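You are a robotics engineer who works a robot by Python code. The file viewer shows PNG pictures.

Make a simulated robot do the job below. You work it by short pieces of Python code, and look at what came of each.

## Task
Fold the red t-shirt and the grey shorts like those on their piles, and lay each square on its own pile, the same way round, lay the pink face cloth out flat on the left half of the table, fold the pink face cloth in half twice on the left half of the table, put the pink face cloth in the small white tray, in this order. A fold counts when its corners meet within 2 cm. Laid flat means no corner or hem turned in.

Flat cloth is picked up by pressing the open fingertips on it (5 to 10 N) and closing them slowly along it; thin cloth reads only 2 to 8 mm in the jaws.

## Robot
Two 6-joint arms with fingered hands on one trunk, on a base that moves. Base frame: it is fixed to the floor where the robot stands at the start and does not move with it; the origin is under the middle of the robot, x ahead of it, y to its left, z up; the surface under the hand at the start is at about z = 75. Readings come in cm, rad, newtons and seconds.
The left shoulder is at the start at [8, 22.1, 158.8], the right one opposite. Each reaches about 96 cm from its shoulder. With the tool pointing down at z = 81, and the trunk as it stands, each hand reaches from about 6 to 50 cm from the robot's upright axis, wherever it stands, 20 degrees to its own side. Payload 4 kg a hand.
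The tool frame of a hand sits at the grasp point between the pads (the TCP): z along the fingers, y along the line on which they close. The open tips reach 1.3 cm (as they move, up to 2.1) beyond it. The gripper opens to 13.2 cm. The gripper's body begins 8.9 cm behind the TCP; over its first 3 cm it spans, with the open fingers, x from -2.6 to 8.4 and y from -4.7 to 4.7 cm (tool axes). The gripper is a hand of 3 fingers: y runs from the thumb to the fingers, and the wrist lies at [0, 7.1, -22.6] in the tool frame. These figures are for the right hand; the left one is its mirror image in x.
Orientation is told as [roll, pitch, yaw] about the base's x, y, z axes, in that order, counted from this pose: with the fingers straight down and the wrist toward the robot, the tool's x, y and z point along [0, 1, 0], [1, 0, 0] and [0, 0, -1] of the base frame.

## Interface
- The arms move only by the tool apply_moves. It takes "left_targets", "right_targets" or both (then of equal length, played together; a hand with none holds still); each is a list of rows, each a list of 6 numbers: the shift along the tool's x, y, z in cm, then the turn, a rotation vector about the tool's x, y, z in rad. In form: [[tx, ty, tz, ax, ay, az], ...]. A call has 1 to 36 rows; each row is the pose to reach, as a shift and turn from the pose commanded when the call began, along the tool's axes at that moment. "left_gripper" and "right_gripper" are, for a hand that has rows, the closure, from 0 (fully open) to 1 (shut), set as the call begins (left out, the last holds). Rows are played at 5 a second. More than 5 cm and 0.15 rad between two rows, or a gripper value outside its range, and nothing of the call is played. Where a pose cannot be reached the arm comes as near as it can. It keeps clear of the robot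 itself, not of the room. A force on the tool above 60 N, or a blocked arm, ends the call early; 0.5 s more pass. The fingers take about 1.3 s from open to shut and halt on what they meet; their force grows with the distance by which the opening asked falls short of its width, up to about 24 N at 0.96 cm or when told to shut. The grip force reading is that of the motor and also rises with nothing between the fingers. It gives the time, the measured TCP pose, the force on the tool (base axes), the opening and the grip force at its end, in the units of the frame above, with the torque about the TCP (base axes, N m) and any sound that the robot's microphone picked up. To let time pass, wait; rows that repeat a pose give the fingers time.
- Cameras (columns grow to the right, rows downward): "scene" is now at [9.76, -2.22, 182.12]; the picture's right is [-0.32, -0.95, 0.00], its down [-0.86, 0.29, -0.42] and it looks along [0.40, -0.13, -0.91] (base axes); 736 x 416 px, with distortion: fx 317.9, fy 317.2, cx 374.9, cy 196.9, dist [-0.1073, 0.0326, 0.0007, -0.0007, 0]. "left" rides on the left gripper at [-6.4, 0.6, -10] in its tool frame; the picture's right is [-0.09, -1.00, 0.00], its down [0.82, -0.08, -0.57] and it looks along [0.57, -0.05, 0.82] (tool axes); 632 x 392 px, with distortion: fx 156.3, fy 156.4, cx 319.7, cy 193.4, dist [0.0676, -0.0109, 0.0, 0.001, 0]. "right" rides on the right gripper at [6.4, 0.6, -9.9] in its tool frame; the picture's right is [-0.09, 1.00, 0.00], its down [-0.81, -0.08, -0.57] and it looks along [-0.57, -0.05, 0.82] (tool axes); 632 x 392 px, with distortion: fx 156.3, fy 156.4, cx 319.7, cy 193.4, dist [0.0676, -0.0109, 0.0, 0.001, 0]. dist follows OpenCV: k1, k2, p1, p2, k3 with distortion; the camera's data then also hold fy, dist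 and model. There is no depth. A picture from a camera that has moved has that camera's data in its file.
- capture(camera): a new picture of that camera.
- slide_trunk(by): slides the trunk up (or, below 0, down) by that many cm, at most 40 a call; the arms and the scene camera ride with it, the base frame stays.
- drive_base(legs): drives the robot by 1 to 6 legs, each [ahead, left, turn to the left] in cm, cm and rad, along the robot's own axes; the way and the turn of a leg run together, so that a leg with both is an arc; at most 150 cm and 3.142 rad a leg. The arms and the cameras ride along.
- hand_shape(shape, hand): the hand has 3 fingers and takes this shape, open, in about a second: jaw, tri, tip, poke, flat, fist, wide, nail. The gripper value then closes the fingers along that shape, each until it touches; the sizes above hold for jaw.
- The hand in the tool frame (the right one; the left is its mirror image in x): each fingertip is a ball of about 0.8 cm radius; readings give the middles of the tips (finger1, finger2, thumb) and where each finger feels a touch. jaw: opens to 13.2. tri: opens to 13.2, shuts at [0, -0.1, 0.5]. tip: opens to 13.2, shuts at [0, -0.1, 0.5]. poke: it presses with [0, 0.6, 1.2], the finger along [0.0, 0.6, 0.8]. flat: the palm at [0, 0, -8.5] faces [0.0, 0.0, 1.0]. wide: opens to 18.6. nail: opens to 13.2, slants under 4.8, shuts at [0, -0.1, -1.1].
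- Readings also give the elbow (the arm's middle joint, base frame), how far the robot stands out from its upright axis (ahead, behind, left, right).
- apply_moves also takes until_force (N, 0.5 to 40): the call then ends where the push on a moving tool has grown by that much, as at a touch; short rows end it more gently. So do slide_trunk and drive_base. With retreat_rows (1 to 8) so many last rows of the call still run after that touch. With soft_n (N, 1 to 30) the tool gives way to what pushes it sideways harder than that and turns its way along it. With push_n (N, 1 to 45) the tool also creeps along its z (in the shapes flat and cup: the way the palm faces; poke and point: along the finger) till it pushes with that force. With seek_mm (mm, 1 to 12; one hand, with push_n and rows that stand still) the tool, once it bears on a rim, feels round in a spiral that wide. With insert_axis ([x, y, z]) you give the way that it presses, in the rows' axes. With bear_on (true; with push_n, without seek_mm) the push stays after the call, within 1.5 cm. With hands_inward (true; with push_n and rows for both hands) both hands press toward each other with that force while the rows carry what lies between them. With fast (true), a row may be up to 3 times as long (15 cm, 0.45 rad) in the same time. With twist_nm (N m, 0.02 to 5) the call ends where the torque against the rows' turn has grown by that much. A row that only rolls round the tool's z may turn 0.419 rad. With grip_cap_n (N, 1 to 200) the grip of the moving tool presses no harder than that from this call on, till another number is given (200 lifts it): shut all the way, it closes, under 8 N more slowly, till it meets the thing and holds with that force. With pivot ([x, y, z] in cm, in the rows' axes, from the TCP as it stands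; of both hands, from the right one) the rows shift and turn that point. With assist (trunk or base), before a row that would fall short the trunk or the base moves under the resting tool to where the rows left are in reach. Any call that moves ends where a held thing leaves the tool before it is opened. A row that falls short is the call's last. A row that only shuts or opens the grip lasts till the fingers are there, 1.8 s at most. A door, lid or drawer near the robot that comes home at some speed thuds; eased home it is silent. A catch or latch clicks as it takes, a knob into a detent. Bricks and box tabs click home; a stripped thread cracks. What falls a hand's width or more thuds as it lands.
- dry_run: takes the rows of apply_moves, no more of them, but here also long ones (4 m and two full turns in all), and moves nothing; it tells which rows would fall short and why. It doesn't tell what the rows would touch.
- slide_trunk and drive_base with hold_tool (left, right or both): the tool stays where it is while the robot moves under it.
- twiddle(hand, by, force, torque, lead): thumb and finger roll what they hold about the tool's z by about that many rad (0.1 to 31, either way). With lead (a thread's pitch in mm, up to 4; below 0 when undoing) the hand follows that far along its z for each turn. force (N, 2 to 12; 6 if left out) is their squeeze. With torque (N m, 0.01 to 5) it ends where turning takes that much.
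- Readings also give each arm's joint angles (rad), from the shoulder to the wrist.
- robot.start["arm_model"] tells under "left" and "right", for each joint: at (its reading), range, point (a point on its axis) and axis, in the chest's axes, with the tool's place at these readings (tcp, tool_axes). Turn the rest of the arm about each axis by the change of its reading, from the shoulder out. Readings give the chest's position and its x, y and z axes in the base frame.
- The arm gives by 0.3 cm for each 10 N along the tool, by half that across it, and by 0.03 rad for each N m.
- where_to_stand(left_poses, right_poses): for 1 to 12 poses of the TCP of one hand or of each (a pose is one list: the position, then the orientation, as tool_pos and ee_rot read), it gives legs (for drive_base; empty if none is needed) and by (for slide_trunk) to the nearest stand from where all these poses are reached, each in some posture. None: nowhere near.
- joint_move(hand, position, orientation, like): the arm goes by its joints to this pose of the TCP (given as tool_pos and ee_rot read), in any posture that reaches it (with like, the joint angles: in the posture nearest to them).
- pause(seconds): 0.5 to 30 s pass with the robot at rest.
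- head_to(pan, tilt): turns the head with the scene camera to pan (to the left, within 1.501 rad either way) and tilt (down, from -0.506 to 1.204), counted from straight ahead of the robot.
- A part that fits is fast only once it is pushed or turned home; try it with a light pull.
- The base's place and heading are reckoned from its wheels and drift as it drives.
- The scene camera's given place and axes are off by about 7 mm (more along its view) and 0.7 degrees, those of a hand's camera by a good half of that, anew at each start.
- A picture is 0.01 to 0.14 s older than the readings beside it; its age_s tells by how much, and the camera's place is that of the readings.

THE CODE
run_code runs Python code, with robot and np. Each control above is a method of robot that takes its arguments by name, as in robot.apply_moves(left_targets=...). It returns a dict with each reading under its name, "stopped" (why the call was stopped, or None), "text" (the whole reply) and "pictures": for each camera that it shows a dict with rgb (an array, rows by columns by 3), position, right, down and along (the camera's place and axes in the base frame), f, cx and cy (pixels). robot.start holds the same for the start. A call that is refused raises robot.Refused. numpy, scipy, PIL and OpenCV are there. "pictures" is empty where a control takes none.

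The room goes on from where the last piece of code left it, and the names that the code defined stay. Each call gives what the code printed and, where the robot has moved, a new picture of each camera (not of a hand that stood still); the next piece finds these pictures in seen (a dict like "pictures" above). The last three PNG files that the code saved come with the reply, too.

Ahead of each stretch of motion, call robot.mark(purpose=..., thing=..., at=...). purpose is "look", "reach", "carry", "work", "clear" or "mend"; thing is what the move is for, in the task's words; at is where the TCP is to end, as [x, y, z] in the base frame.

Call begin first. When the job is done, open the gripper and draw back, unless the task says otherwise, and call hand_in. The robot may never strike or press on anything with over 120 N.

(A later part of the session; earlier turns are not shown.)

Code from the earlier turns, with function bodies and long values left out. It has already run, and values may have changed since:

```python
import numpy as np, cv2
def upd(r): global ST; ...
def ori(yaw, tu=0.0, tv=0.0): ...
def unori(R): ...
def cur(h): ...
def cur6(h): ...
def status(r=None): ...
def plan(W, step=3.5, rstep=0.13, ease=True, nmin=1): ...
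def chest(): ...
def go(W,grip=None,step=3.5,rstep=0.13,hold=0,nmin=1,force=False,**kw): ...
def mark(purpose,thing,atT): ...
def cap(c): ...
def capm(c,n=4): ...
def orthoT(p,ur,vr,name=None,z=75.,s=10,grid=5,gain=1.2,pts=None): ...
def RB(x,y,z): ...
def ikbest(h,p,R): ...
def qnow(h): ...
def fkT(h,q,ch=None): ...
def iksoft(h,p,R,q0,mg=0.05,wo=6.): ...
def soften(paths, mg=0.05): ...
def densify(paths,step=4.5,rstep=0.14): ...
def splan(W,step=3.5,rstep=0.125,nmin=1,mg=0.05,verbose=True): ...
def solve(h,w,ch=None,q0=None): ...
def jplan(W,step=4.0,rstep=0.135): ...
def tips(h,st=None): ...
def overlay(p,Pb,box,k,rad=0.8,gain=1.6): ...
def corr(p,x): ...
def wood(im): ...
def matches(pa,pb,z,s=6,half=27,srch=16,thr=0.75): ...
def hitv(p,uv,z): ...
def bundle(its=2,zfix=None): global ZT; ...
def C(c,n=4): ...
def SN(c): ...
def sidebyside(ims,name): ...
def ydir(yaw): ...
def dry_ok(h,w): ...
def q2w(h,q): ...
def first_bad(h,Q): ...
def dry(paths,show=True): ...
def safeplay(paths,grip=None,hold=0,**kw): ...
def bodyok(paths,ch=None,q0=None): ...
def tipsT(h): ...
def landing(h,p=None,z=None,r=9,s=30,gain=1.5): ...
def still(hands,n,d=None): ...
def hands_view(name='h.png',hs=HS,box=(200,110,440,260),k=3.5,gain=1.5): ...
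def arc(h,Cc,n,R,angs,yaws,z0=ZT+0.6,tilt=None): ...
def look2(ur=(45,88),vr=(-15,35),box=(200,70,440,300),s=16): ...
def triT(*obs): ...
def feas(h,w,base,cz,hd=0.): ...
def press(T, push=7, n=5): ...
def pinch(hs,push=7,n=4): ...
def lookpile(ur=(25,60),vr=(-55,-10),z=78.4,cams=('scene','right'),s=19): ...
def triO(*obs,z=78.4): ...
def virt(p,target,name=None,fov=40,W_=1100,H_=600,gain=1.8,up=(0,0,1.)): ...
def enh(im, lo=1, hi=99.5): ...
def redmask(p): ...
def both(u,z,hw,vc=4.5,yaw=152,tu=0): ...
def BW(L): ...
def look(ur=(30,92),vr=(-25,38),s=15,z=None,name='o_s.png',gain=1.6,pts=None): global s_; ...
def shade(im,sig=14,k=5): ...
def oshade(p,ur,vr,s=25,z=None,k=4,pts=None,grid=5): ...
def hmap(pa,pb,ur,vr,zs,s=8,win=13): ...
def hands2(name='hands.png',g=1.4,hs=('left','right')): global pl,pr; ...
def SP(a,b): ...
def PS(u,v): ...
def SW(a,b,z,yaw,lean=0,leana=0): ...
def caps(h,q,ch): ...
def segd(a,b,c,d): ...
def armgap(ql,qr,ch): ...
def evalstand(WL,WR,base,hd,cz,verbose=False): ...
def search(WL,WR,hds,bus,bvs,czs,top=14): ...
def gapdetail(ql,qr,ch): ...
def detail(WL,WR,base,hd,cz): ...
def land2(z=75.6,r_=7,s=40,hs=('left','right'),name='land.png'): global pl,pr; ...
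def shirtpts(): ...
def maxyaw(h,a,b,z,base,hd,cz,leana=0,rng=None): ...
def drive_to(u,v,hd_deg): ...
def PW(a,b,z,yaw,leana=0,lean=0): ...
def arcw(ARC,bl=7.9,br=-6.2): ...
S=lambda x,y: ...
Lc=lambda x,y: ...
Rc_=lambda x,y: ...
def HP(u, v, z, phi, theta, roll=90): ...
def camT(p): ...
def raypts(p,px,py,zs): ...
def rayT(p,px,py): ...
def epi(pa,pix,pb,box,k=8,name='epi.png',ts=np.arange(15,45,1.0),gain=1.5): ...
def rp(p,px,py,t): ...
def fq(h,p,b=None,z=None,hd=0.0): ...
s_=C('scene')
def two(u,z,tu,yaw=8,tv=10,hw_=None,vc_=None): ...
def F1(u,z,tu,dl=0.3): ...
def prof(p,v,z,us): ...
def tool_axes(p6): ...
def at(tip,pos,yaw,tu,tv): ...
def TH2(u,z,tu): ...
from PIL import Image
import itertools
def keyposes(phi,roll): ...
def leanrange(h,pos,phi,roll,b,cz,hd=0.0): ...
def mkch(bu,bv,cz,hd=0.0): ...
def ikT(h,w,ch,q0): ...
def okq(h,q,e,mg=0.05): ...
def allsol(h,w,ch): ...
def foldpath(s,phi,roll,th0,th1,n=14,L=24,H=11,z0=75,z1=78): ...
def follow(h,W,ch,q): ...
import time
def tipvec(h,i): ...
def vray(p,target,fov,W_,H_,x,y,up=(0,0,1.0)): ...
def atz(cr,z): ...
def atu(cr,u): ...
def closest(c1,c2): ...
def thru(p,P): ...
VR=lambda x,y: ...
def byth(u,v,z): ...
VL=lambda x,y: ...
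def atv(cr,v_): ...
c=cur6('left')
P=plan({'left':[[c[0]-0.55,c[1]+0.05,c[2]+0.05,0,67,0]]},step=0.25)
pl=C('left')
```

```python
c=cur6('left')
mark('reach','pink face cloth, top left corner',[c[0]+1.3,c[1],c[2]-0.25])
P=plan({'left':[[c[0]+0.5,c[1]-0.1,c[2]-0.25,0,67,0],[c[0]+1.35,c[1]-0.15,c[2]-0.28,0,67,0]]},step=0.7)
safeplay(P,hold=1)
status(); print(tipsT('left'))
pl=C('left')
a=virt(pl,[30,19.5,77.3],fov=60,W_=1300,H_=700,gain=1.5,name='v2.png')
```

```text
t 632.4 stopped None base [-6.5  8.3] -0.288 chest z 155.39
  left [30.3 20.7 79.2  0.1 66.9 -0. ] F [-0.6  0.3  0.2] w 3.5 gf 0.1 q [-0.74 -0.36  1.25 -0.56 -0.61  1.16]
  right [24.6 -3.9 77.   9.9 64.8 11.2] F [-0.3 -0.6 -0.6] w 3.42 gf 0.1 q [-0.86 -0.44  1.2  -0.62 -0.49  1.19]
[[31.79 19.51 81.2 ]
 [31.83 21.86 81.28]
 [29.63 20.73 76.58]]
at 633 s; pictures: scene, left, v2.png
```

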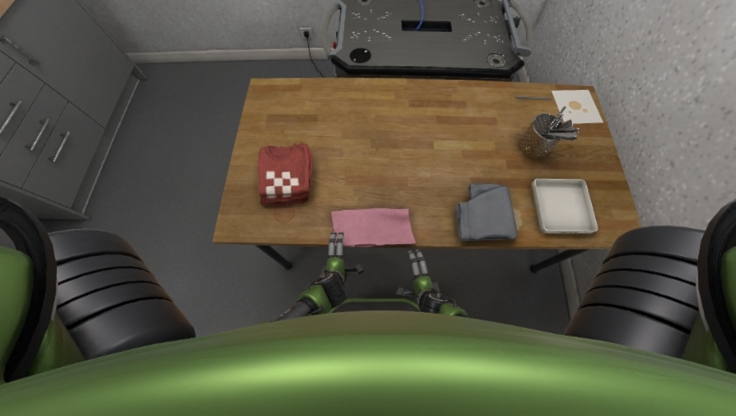

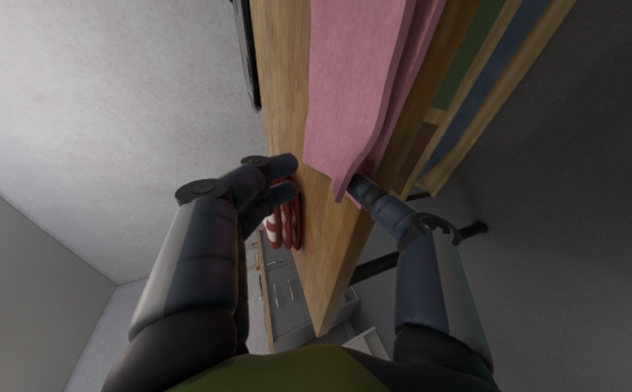

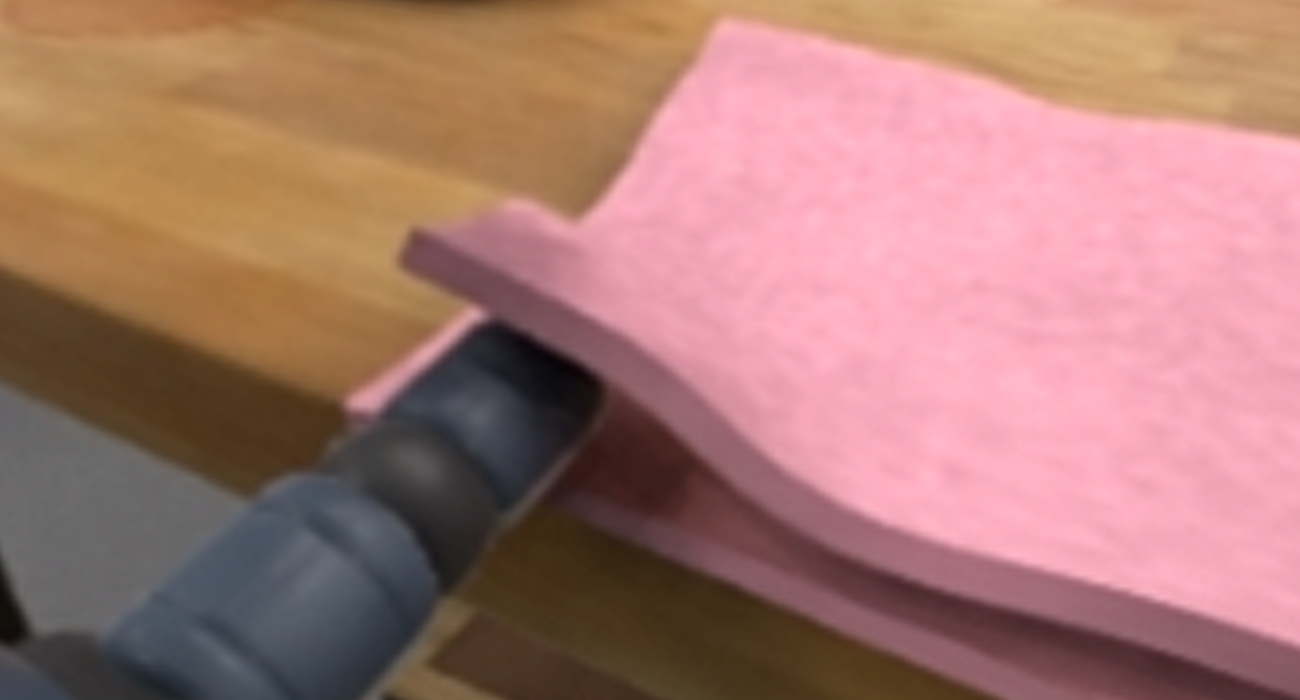

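```python
rows=[[0,-0.35*(i+1),0.06*(i+1),0,0,0] for i in range(3)]+[[0,-1.05,0.18,0,0,0]]*3
r=robot.apply_moves(left_targets=rows,left_gripper=1.0,grip_cap_n=7.5); upd(r)
r=robot.apply_moves(left_targets=[[0,0,0,0,0,0]],left_gripper=1.0,grip_cap_n=200); upd(r)
status(); print(tipsT('left'))
pl=C('left')
a=virt(pl,[30,19.5,77.3],fov=60,W_=1300,H_=700,gain=1.5,name='v2.png')
look((22,46),(-10,30),24,z=76)
```

```text
t 635.1 stopped None base [-6.5  8.3] -0.288 chest z 155.39
  left [29.9 20.7 78.3  0.1 66.9 -0. ] F [ 0.4 -0.1  0.1] w 0.0 gf 23.7 q [-0.75 -0.34  1.2  -0.59 -0.58  1.21]
  right [24.6 -3.9 77.   9.9 64.8 11.2] F [-0.2  1.4  0.6] w 3.42 gf 0.1 q [-0.86 -0.44  1.2  -0.62 -0.49  1.19]
[[30.77 19.56 78.68]
 [30.7  21.95 78.61]
 [30.15 20.7  77.63]]
at 635 s; pictures: scene, left, v2.png, o_s.png
```

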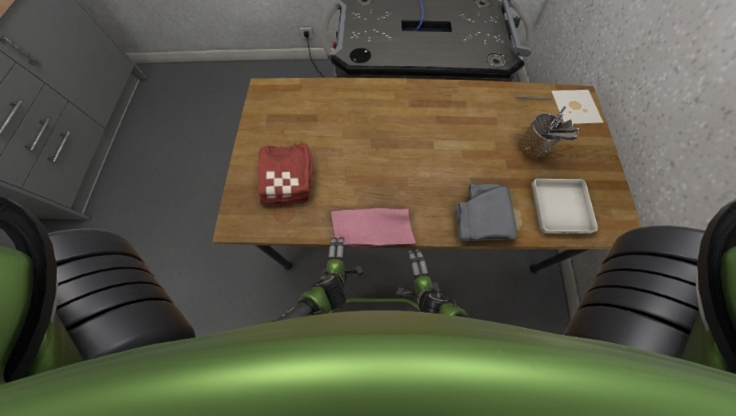

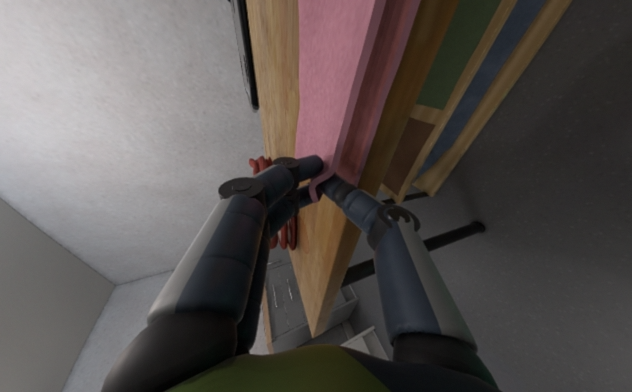

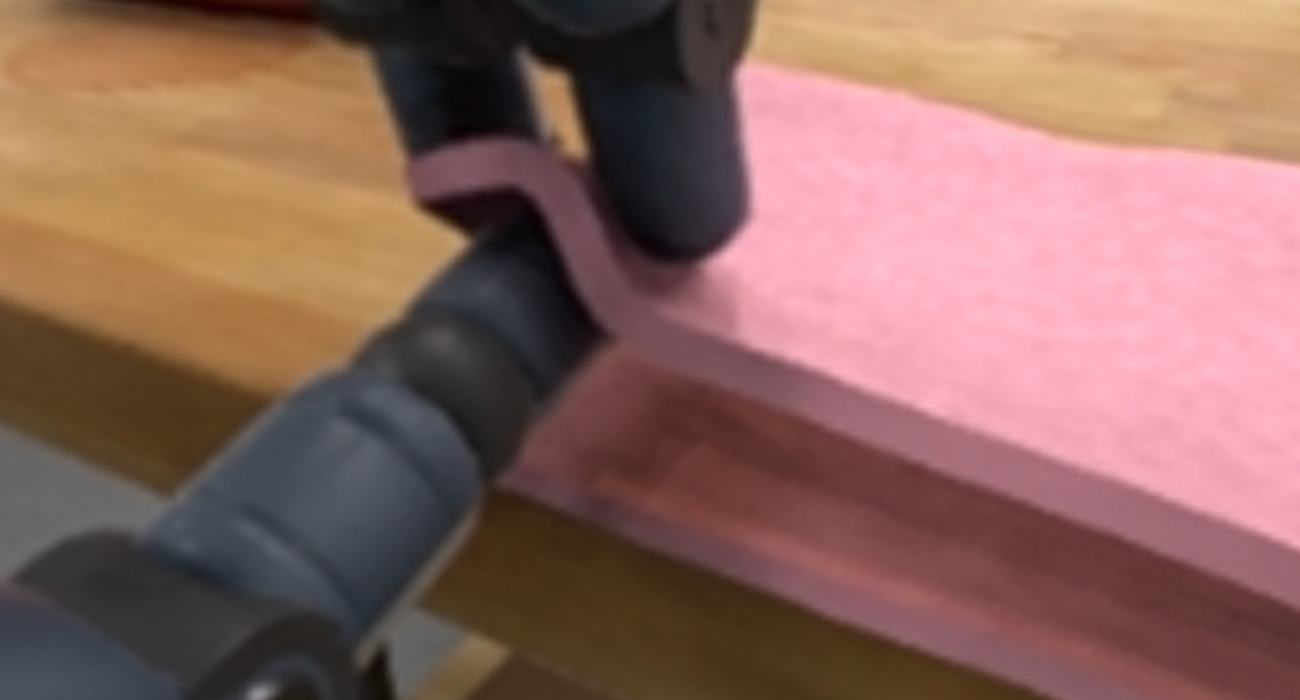

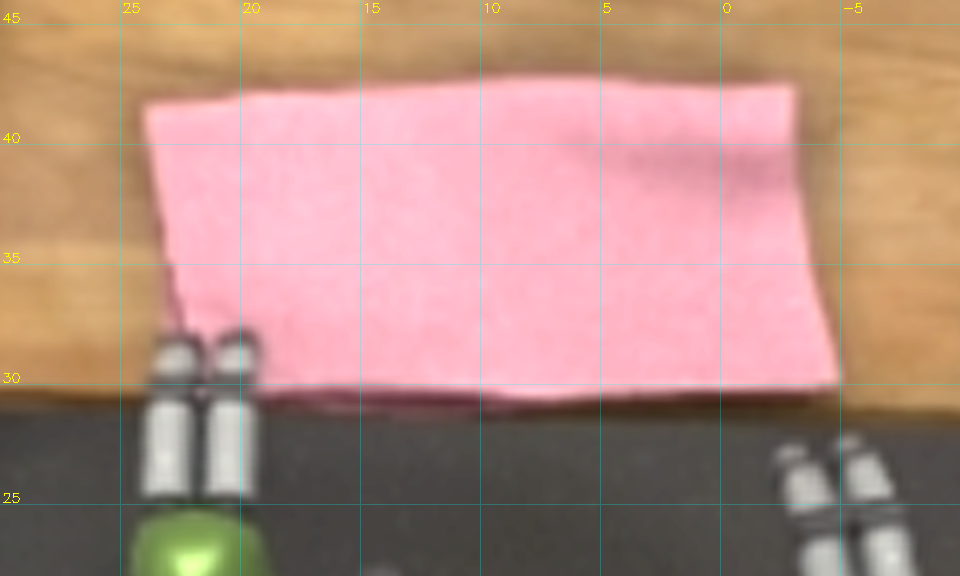

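```python
mark('work','pink face cloth, re-lay the top layer',[31.9,21.2,82])
P=plan({'left':[[31.9,21.2,82,0,70,0]]},step=0.9)
safeplay(P,hold=1)
status()
pl=C('left'); pr=C('right')
a=virt(pl,[31,19.5,78],fov=70,W_=1300,H_=600,gain=1.5)
b=virt(pr,[30,-0.5,75.8],fov=50,W_=1300,H_=420,gain=1.5)
Image.fromarray(np.vstack([a,b])).save('v2.png')
look((22,46),(-10,30),24,z=76)
```

```text
t 636.9 stopped None base [-6.5  8.3] -0.288 chest z 155.39
  left [31.9 21.1 81.9 -0.1 70.1 -0. ] F [-0.1 -1.  -0.4] w 0.0 gf 23.5 q [-0.68 -0.39  1.34 -0.59 -0.61  1.11]
  right [24.5 -3.9 77.   9.9 64.8 11.2] F [ 0.1 -0.1  0.6] w 3.42 gf 0.1 q [-0.86 -0.44  1.2  -0.62 -0.49  1.19]
at 637 s; pictures: scene, left, v2.png, o_s.png
```

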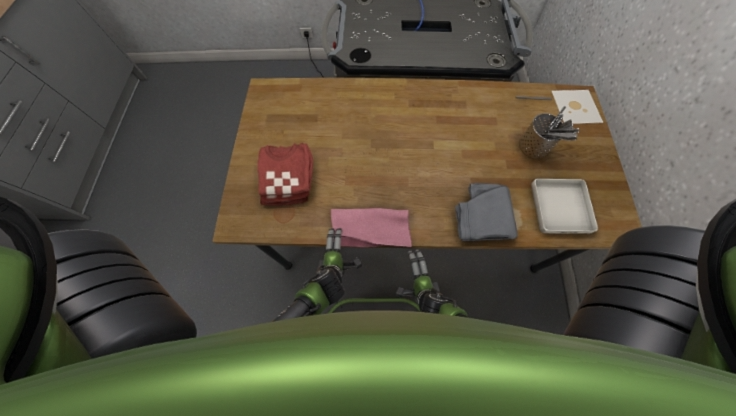

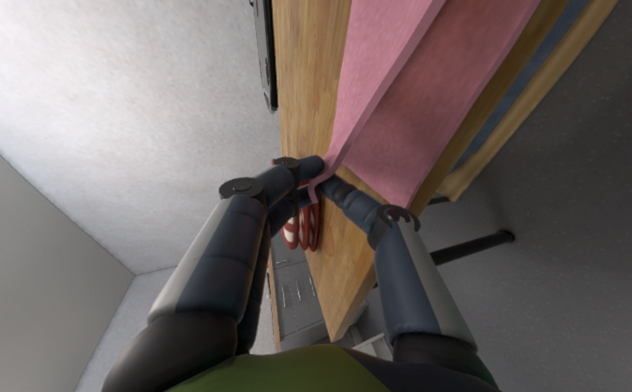

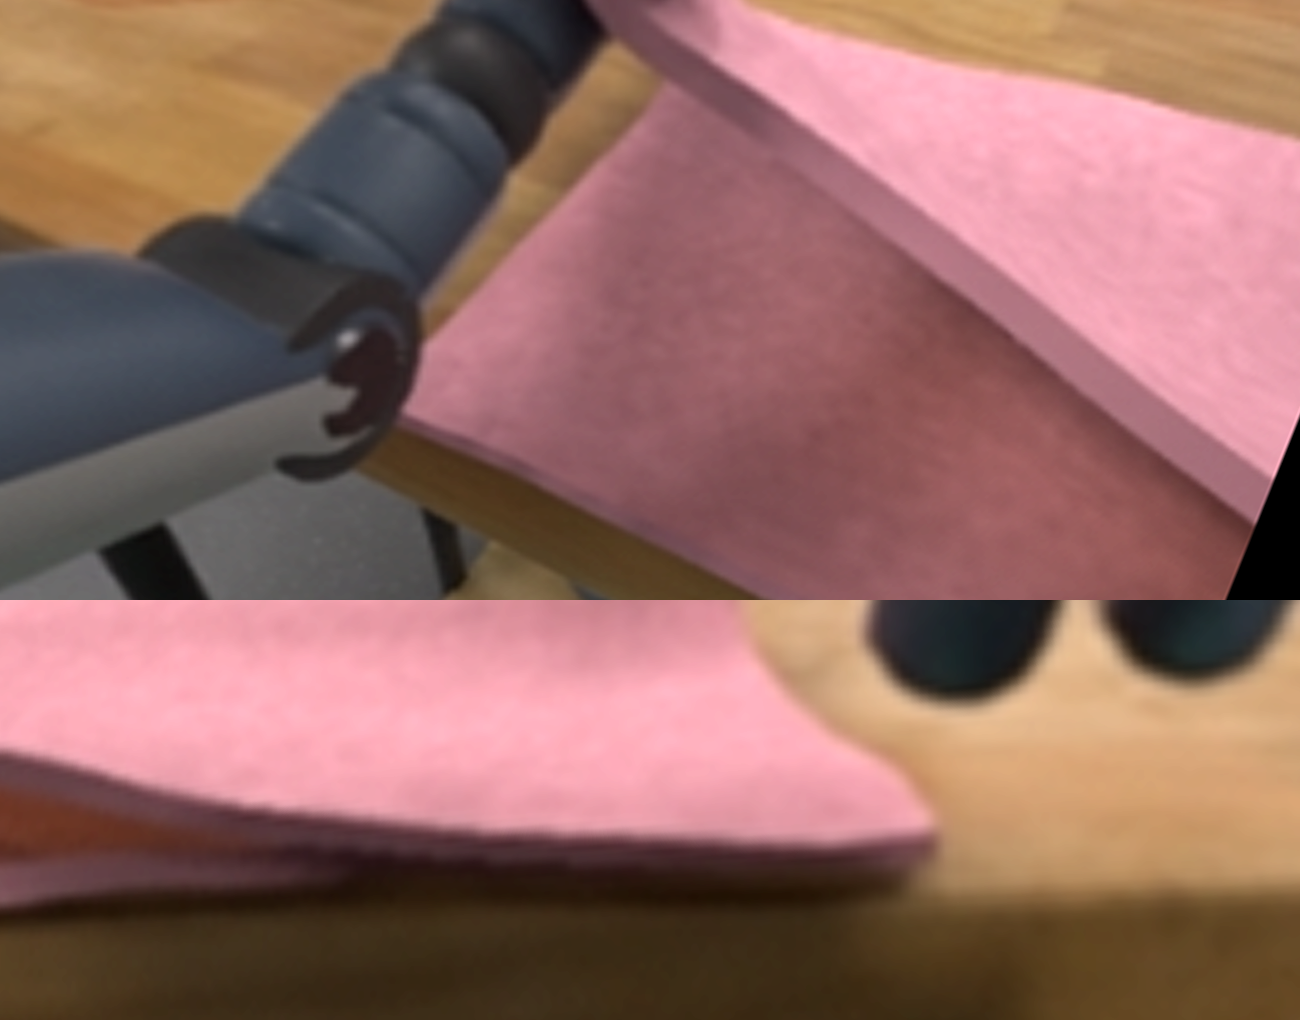

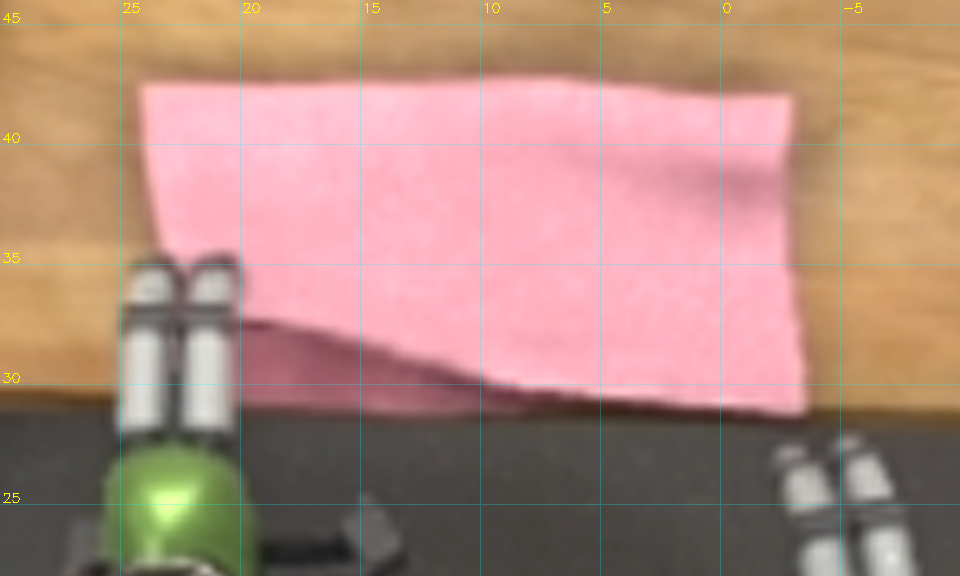

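```python
def avgcap(cam,n=6):
    ps=[C(cam) for _ in range(n)]
    p=dict(ps[-1]); p['rgb']=np.mean([q['rgb'].astype(float) for q in ps],0).round().astype(np.uint8); return p
pr=avgcap('right')
b=virt(pr,[29.5,-1,75.7],fov=36,W_=1400,H_=420,gain=1.0)
g=(np.clip(b/255.*1.3,0,1)**0.55*255).astype(np.uint8)
Image.fromarray(np.vstack([b,g])).save('v2.png')
VR=lambda x,y: vray(pr,[29.5,-1,75.7],36,1400,420,x,y)
pl=avgcap('left')
orthoT(pl,(26,42),(12,28),z=75.6,s=45,grid=2,gain=1.4,name='ol.png');
```

```text
at 637 s; pictures: v2.png, ol.png
```

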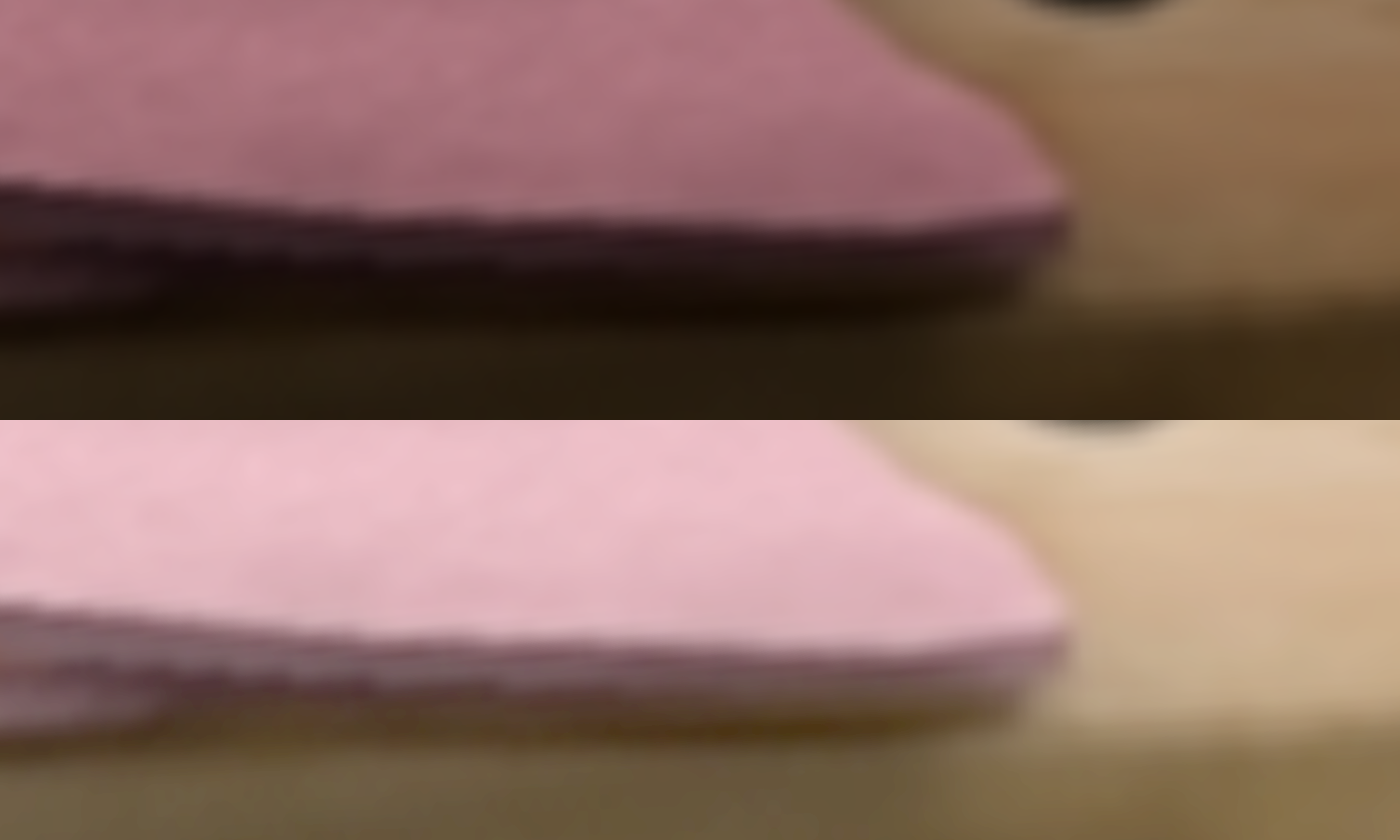

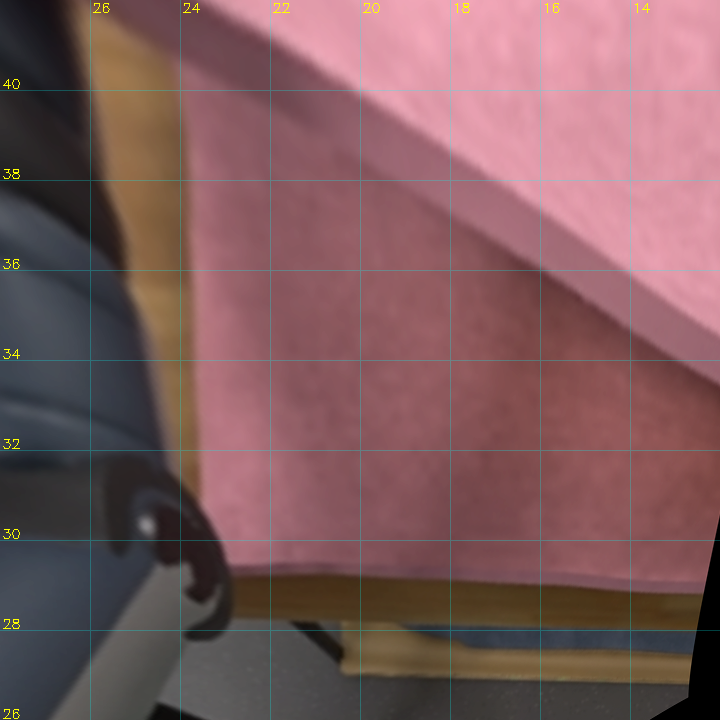

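```python
print('top R',closest(VR(1070,203),thru(s_,[28.8,-3.7,76.0])))
c=cur6('left'); print(c, tipsT('left'))
a=virt(pl,[31.5,21,82],fov=34,W_=1000,H_=700,gain=1.6,name='v2.png')
VL=lambda x,y: vray(pl,[31.5,21,82],34,1000,700,x,y)
print(camT(pl))
```

```text
top R (array([28.84, -3.71, 75.87]), np.float64(0.020221702821302992))
[31.87 21.15 81.9  -0.14 70.13 -0.05] [[32.68 19.99 82.34]
 [32.54 22.29 82.34]
 [32.25 21.16 81.36]]
[22.77 15.22 86.04]
at 637 s; pictures: v2.png
```

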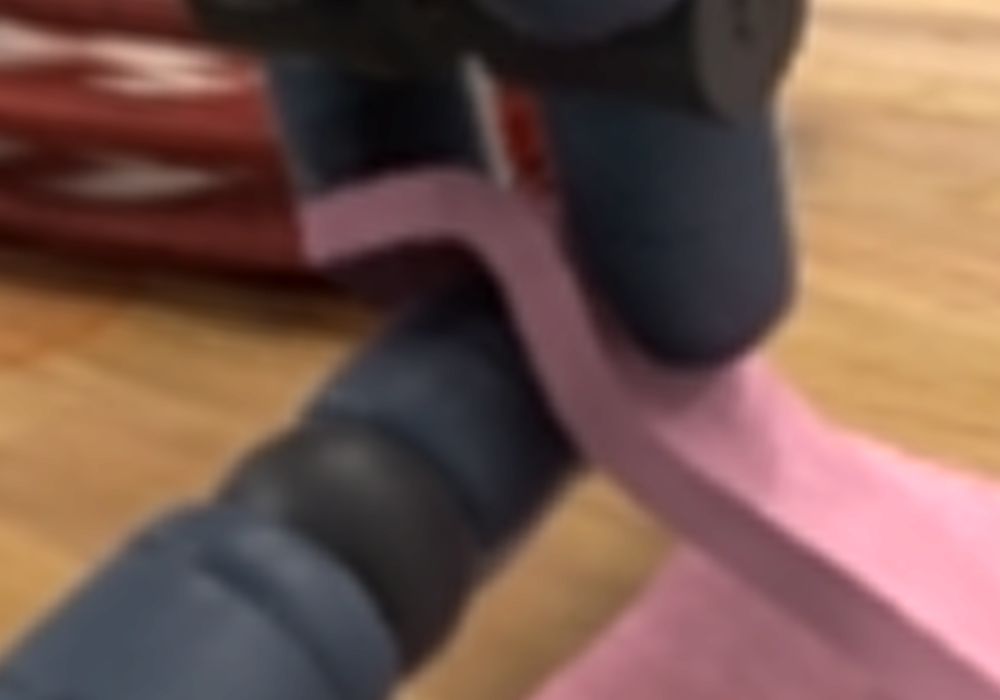

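```python
ap=atv(VL(455,205),21.25); print('hem apex',ap, 'corner',atu(VL(308,235),ap[0]))
du=ap[0]-cur6('left')[0]; print(du)
tgt=[29.9-du,21.95,77.6,0,70,0]; print(tgt)
P=plan({'left':[[ (31.9+tgt[0])/2-0.1,21.7,79.8,0,70,0],tgt]},step=0.9)
safeplay(P,hold=1)
status(); print(tipsT('left'))
pl=C('left'); pr=C('right')
a=virt(pl,[30,20.5,77],fov=60,W_=1300,H_=600,gain=1.5)
b=virt(pr,[30,-0.5,75.8],fov=50,W_=1300,H_=420,gain=1.5)
Image.fromarray(np.vstack([a,b])).save('v2.png')
look((22,46),(-10,30),24,z=76)
```

```text
hem apex [31.34 21.25 83.03] corner [31.34 22.53 82.6 ]
-0.5309984626262256
[np.float64(30.430998462626224), 21.95, 77.6, 0, 70, 0]
t 638.7 stopped None base [-6.5  8.3] -0.288 chest z 155.39
  left [30.6 21.8 77.8 -0.1 69.8 -0. ] F [-0.6  0.5  0.2] w 0.0 gf 24.1 q [-0.7  -0.32  1.13 -0.73 -0.5   1.29]
  right [24.6 -3.9 77.   9.9 64.8 11.2] F [0.2 0.1 0.3] w 3.42 gf 0.2 q [-0.86 -0.44  1.2  -0.62 -0.49  1.19]
[[31.38 20.66 78.2 ]
 [31.24 22.96 78.21]
 [30.94 21.83 77.23]]
at 639 s; pictures: scene, left, v2.png, o_s.png
```

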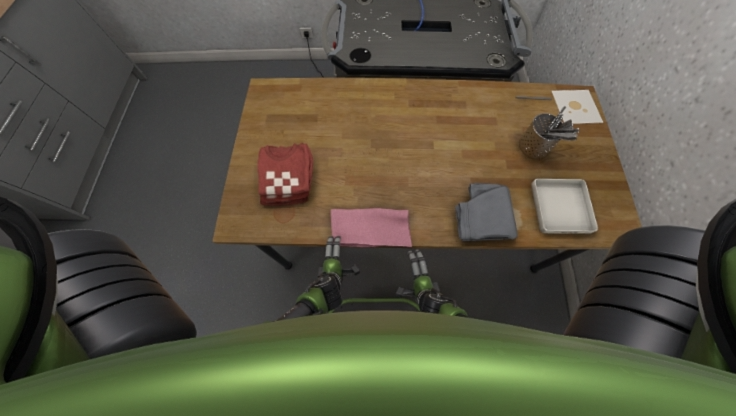

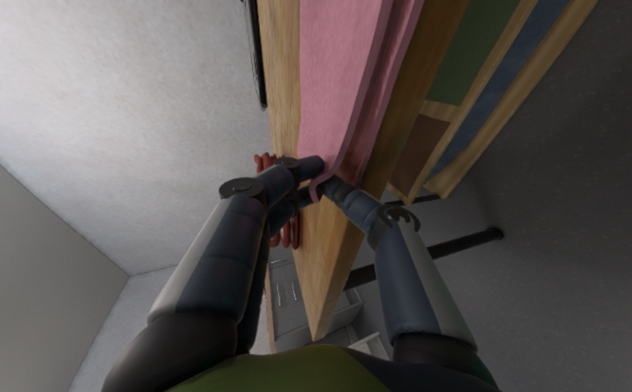

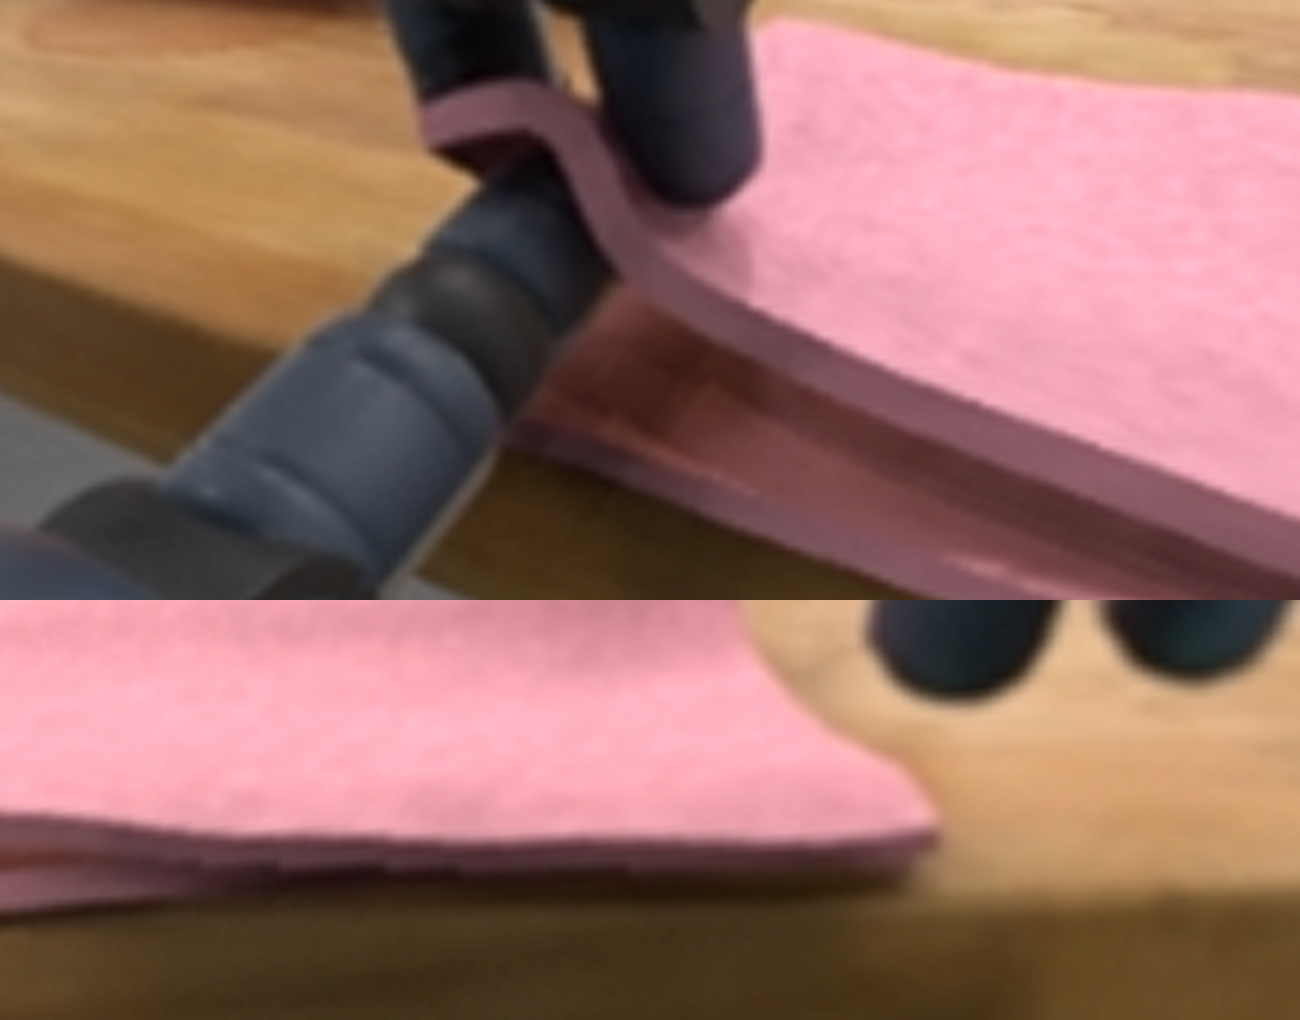

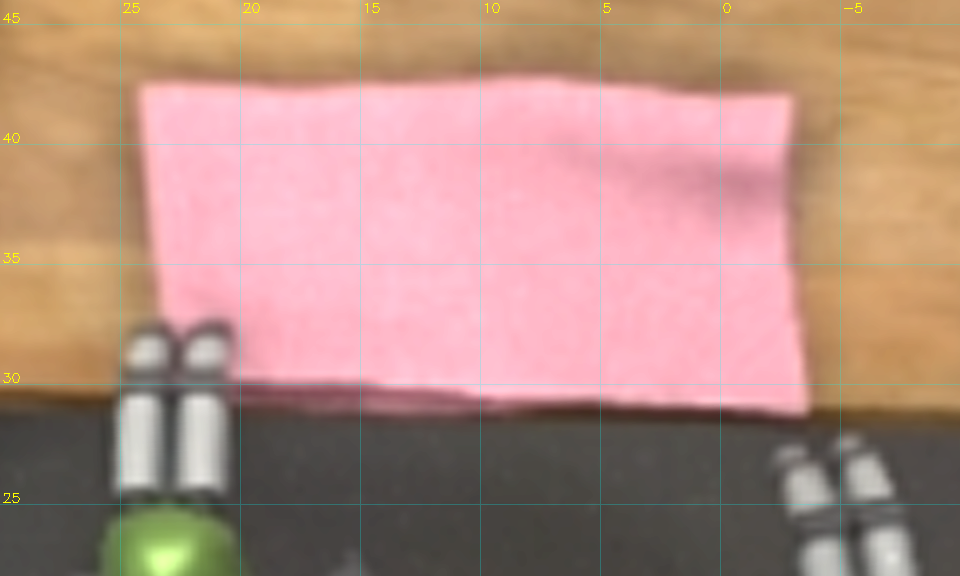

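```python
mark('clear','pink face cloth',[27,21.9,78.2])
P=plan({'left':[[30.25,21.9,78.15,0,70,0]]},step=0.5)
safeplay(P)
P=plan({'left':[[30.2,21.9,78.2,0,70,0],[29.0,21.9,78.2,0,70,0],[26.8,21.9,78.2,0,70,0]]},step=0.9)
P={'left':np.vstack([P['left'][:1],P['left']])}
safeplay(P,grip={'left':0.89},hold=1)
status(); print(tipsT('left'))
pl=C('left'); pr=C('right')
a=virt(pl,[30,20.5,76],fov=55,W_=1300,H_=600,gain=1.5)
b=virt(pr,[30,-0.5,75.8],fov=50,W_=1300,H_=420,gain=1.5)
Image.fromarray(np.vstack([a,b])).save('v2.png')
look((22,46),(-10,30),24,z=76)
```

```text
t 641.3 stopped None base [-6.5  8.3] -0.288 chest z 155.39
  left [26.5 21.8 78.1  0.2 69.7  0.4] F [-0.9  0.2 -0.6] w 1.54 gf 0.0 q [-0.94 -0.39  1.18 -0.77 -0.61  1.54]
  right [24.5 -3.9 77.   9.9 64.8 11.2] F [ 0.5 -0.4  0.3] w 3.42 gf 0.0 q [-0.86 -0.44  1.2  -0.62 -0.49  1.19]
[[27.66 20.56 79.27]
 [27.56 22.93 79.27]
 [26.4  21.76 76.31]]
at 641 s; pictures: scene, left, v2.png, o_s.png
```

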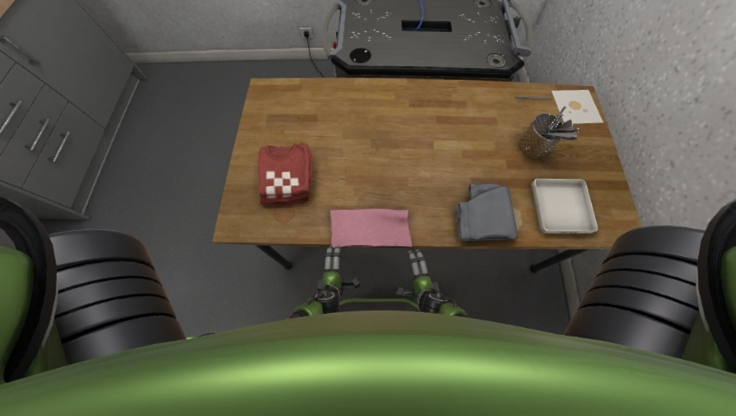

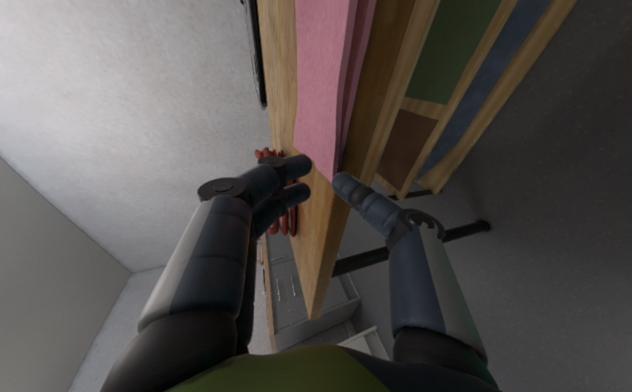

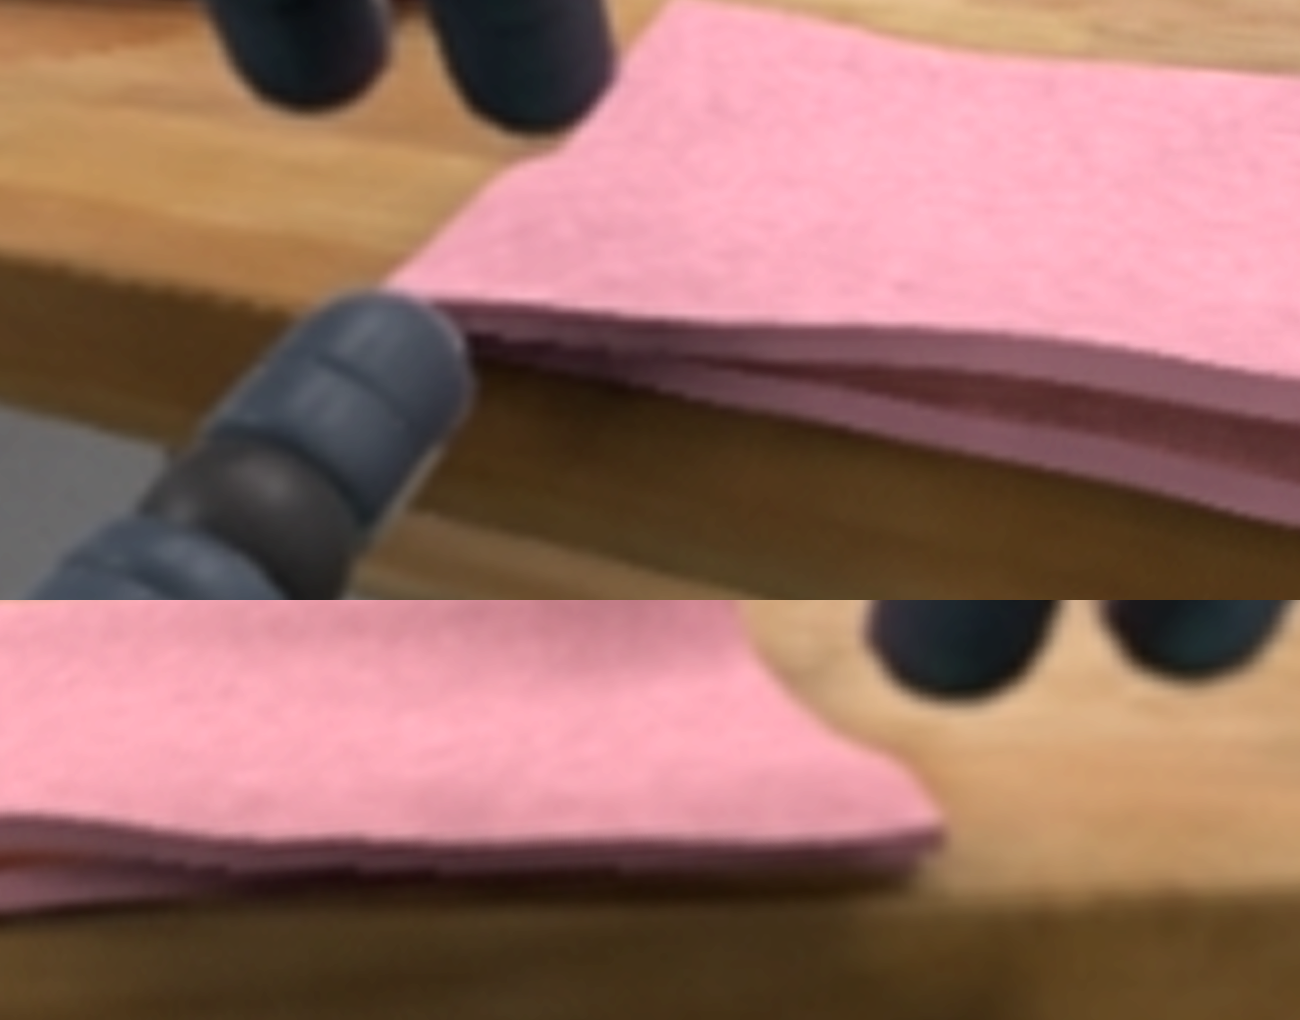

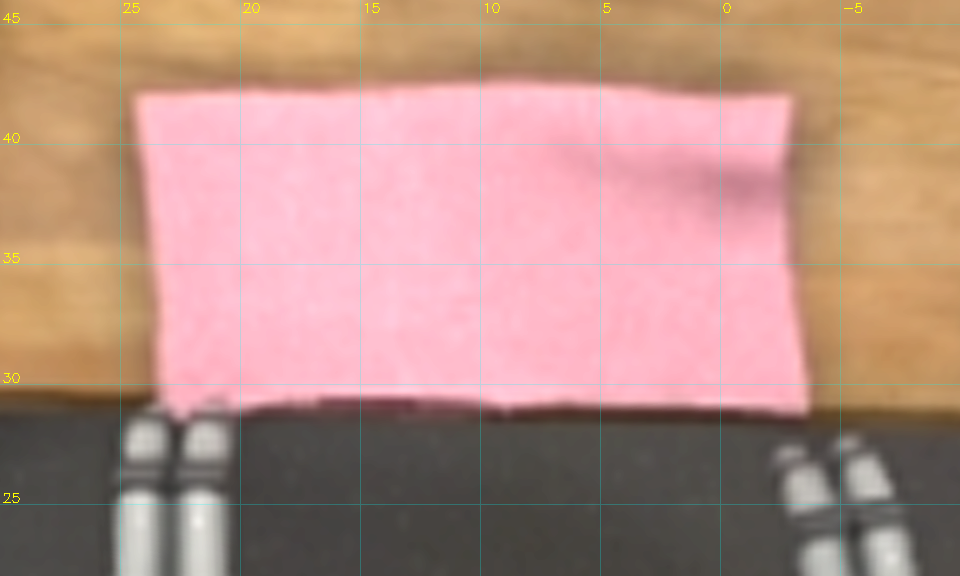

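```python
def bestend(h,s,phi,ch,th0=66,L=24.0,mg=0.07):
    d=np.array([np.cos(np.radians(phi)),np.sin(np.radians(phi))]); e=np.array(s)+d*L
    W=foldpath(s,phi,0,th0,0,n=10,L=L)
    best=None
    sd=[np.array([0.6,0.1,0.7,0.3,-1.0,-2.3]),np.array([0.6,0.1,0.7,-1.5,-1.0,2.3]),np.array([0.6,0.1,0.7,0.3,1.0,0.5])]
    for s0 in sd:
        q,er=ikT(h,W[0],ch,s0)
        if not okq(h,q,er,mg): continue
        Q,ok=follow(h,W,ch,q)
        if not ok: continue
        q=Q[-1]; t=0
        while t>-50:
            q2,er=ikT(h,HP(e[0],e[1],78,phi,t-5,0),ch,q)
            if not okq(h,q2,er,mg): break
            q=q2;t-=5
        if best is None or t<best[0]: best=(t,Q[0],q)
    return best
t0=time.time(); out=[]
for phi in (-60,):
    for bu,bv,cz,hd in itertools.product((0,7,14),(-34,-26,-18,-10),(146,152,158),(-15,0,20)):
        b=bestend('left',[28.3,19.5],phi,mkch(bu,bv,cz,hd))
        if b: out.append((b[0],phi,bu,bv,cz,hd,b[1],b[2]))
        if time.time()-t0>50: print('timeout',bu,bv); break
for o in sorted(out,key=lambda o:o[0])[:14]: print(o)
print(time.time()-t0)
```

```text
(-25, -60, 0, -26, 146, 20, array([ 0.74,  0.3 ,  0.73,  0.39, -1.31, -2.29]), array([-0.6 ,  0.54,  0.51, -0.76, -1.92, -0.72]))
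(-20, -60, 0, -18, 152, 0, array([ 1.21,  0.14,  0.74,  0.37, -1.2 , -2.45]), array([-0.42,  0.36,  0.64, -0.56, -1.9 , -0.55]))
(-20, -60, 7, -18, 152, 20, array([ 0.81,  0.11,  0.77,  0.38, -1.2 , -2.41]), array([-0.79,  0.45,  0.5 , -0.54, -1.86, -0.5 ]))
(-15, -60, 7, -10, 152, 20, array([ 0.69, -0.1 ,  1.02,  0.42, -1.19, -2.29]), array([-0.92,  0.57,  0.31, -0.39, -1.77, -0.37]))
(-15, -60, 14, -34, 146, 20, array([ 1.1 ,  0.51,  0.38,  0.28, -1.27, -2.63]), array([-0.4 , -0.1 ,  1.47, -0.81, -1.9 , -1.06]))
(-10, -60, 0, -26, 146, -15, array([ 1.68,  0.28,  0.76,  0.28, -1.42, -2.56]), array([ 0.13, -0.11,  1.51, -0.71, -1.93, -0.99]))
(-10, -60, 0, -18, 152, 20, array([ 0.63,  0.25,  0.57,  0.46, -1.08, -2.3 ]), array([-0.69,  0.64,  0.21, -0.52, -1.59, -0.52]))
(-5, -60, 0, -26, 146, 0, array([ 1.28,  0.23,  0.84,  0.33, -1.4 , -2.43]), array([-0.14,  0.01,  1.41, -0.63, -1.91, -0.97]))
(-5, -60, 0, -18, 146, 20, array([ 0.63,  0.07,  1.06,  0.41, -1.35, -2.16]), array([-0.66,  0.31,  1.02, -0.53, -1.92, -0.77]))
(-5, -60, 0, -10, 158, 0, array([ 1.1 ,  0.22,  0.29,  0.51, -0.84, -2.55]), array([-0.52,  0.53,  0.21, -0.36, -1.46, -0.35]))
(-5, -60, 7, -26, 146, 20, array([ 0.89,  0.2 ,  0.88,  0.34, -1.4 , -2.4 ]), array([-0.52,  0.04,  1.37, -0.62, -1.92, -0.94]))
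(0, -60, 0, -10, 152, 20, array([ 0.48,  0.02,  0.89,  0.48, -1.11, -2.14]), array([-0.79,  0.49,  0.56, -0.37, -1.65, -0.52]))
(0, -60, 7, -10, 158, 20, array([ 0.69,  0.18,  0.37,  0.53, -0.86, -2.49]), array([-0.86,  0.42,  0.45, -0.33, -1.5 , -0.4 ]))
(0, -60, 14, -26, 146, 20, array([ 1.07,  0.14,  0.96,  0.28, -1.47, -2.54]), array([-0.51, -0.18,  1.63, -0.55, -1.89, -0.94]))
5.8954527378082275
at 641 s; pictures: none, as the robot has not moved
```

```python
from scipy.spatial.transform import Rotation as RR
def pose_from_R(pos,R):
    return [*pos,*unori(R)]
def foldR(side,splay,lean0,pitch):
    # side=+1 left, -1 right; start orientation then pitched down about v by 'pitch' deg
    p=HP(0,0,0,-side*splay,lean0,0); R=ori(*p[3:6])
    return RR.from_euler('y',pitch,degrees=True).as_matrix()@R
for pt in (0,30,60,67,80):
    print(pt,np.round(unori(foldR(1,35,67,pt)),1))
# rotation stroke
for cz in (146,150,153,155.4):
    ch=mkch(-6.5,8.3,cz)
    W=[[35.4+5.4*min(1,t*1.6),10,76.3,-90+90*t,0,0] for t in np.linspace(0,1,10)]
    s=allsol('right',W[0],ch)
    for q in s:
        Q,ok=follow('right',W,ch,q); print(cz,ok,len(Q),Q[0],Q[-1])
# clamp
for bu,cz in itertools.product((-6.5,0),(146,150,155.4)):
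    ch=mkch(bu,8.3,cz); o={}
    for h,sd in (('left',1),('right',-1)):
        w=pose_from_R([28,8.3+sd*5,76.5],foldR(sd,35,67,0))
        q,e=ikT(h,w,ch,[-0.5,-0.3,1.0,0,-0.7,0]); o[h]=q
    print(bu,cz,o['left'],round(e,2),gapdetail(o['left'],o['right'],ch))
```

```text
0 [-35.   54.9 -38.4]
30 [-24.8  29.  -33.5]
60 [-16.    2.3 -31.9]
67 [-14.   -3.9 -31.9]
80 [-10.3 -15.5 -32.3]
146 True 10 [-0.45  0.03  1.36  0.69 -1.14  1.81] [-0.47  0.53  0.63  0.31 -1.8   0.44]
146 False 9 [-0.45  0.03  1.36 -2.45  1.14 -1.33] [-0.45  0.5   0.69 -2.75  1.77 -2.55]
150 False 8 [-0.45  0.08  1.18  0.73 -1.04  1.71] [-0.43  0.68  0.21  0.48 -1.44  0.58]
150 False 8 [-0.45  0.07  1.18 -2.41  1.04 -1.43] [-0.43  0.68  0.21 -2.67  1.44 -2.56]
153 False 5 [-0.45  0.12  1.02  0.78 -0.96  1.62] [-0.41  0.47  0.5   0.7  -1.29  0.97]
153 False 5 [-0.45  0.12  1.02 -2.36  0.96 -1.52] [-0.41  0.47  0.5  -2.44  1.29 -2.18]
155.4 False 4 [-0.45  0.17  0.87  0.84 -0.89  1.53] [-0.41  0.49  0.37  0.8  -1.11  0.99]
155.4 False 4 [-0.45  0.17  0.87 -2.3   0.9  -1.61] [-0.41  0.48  0.37 -2.35  1.11 -2.15]
-6.5 146 [-0.52 -0.5   1.58  0.07 -0.61 -0.14] 0.0 [(4.5, 'cam', 'cam'), (5.6, 'fing', 'fing')]
-6.5 150 [-0.52 -0.43  1.4   0.09 -0.5  -0.15] 0.02 [(4.5, 'cam', 'cam'), (5.5, 'fing', 'fing')]
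-6.5 155.4 [-0.52 -0.31  1.1   0.13 -0.33 -0.2 ] 0.01 [(4.5, 'cam', 'cam'), (5.5, 'fing', 'fing')]
0 146 [-0.9  -0.61  1.62 -0.23 -0.58  0.45] 0.01 [(4.5, 'cam', 'cam'), (5.6, 'fing', 'fing')]
0 150 [-0.9  -0.54  1.44 -0.28 -0.47  0.51] 0.01 [(4.5, 'cam', 'cam'), (5.6, 'fing', 'fing')]
0 155.4 [-0.9  -0.41  1.16 -0.42 -0.32  0.66] 0.01 [(4.5, 'cam', 'cam'), (5.6, 'fing', 'fing')]
at 641 s; pictures: none, as the robot has not moved
```

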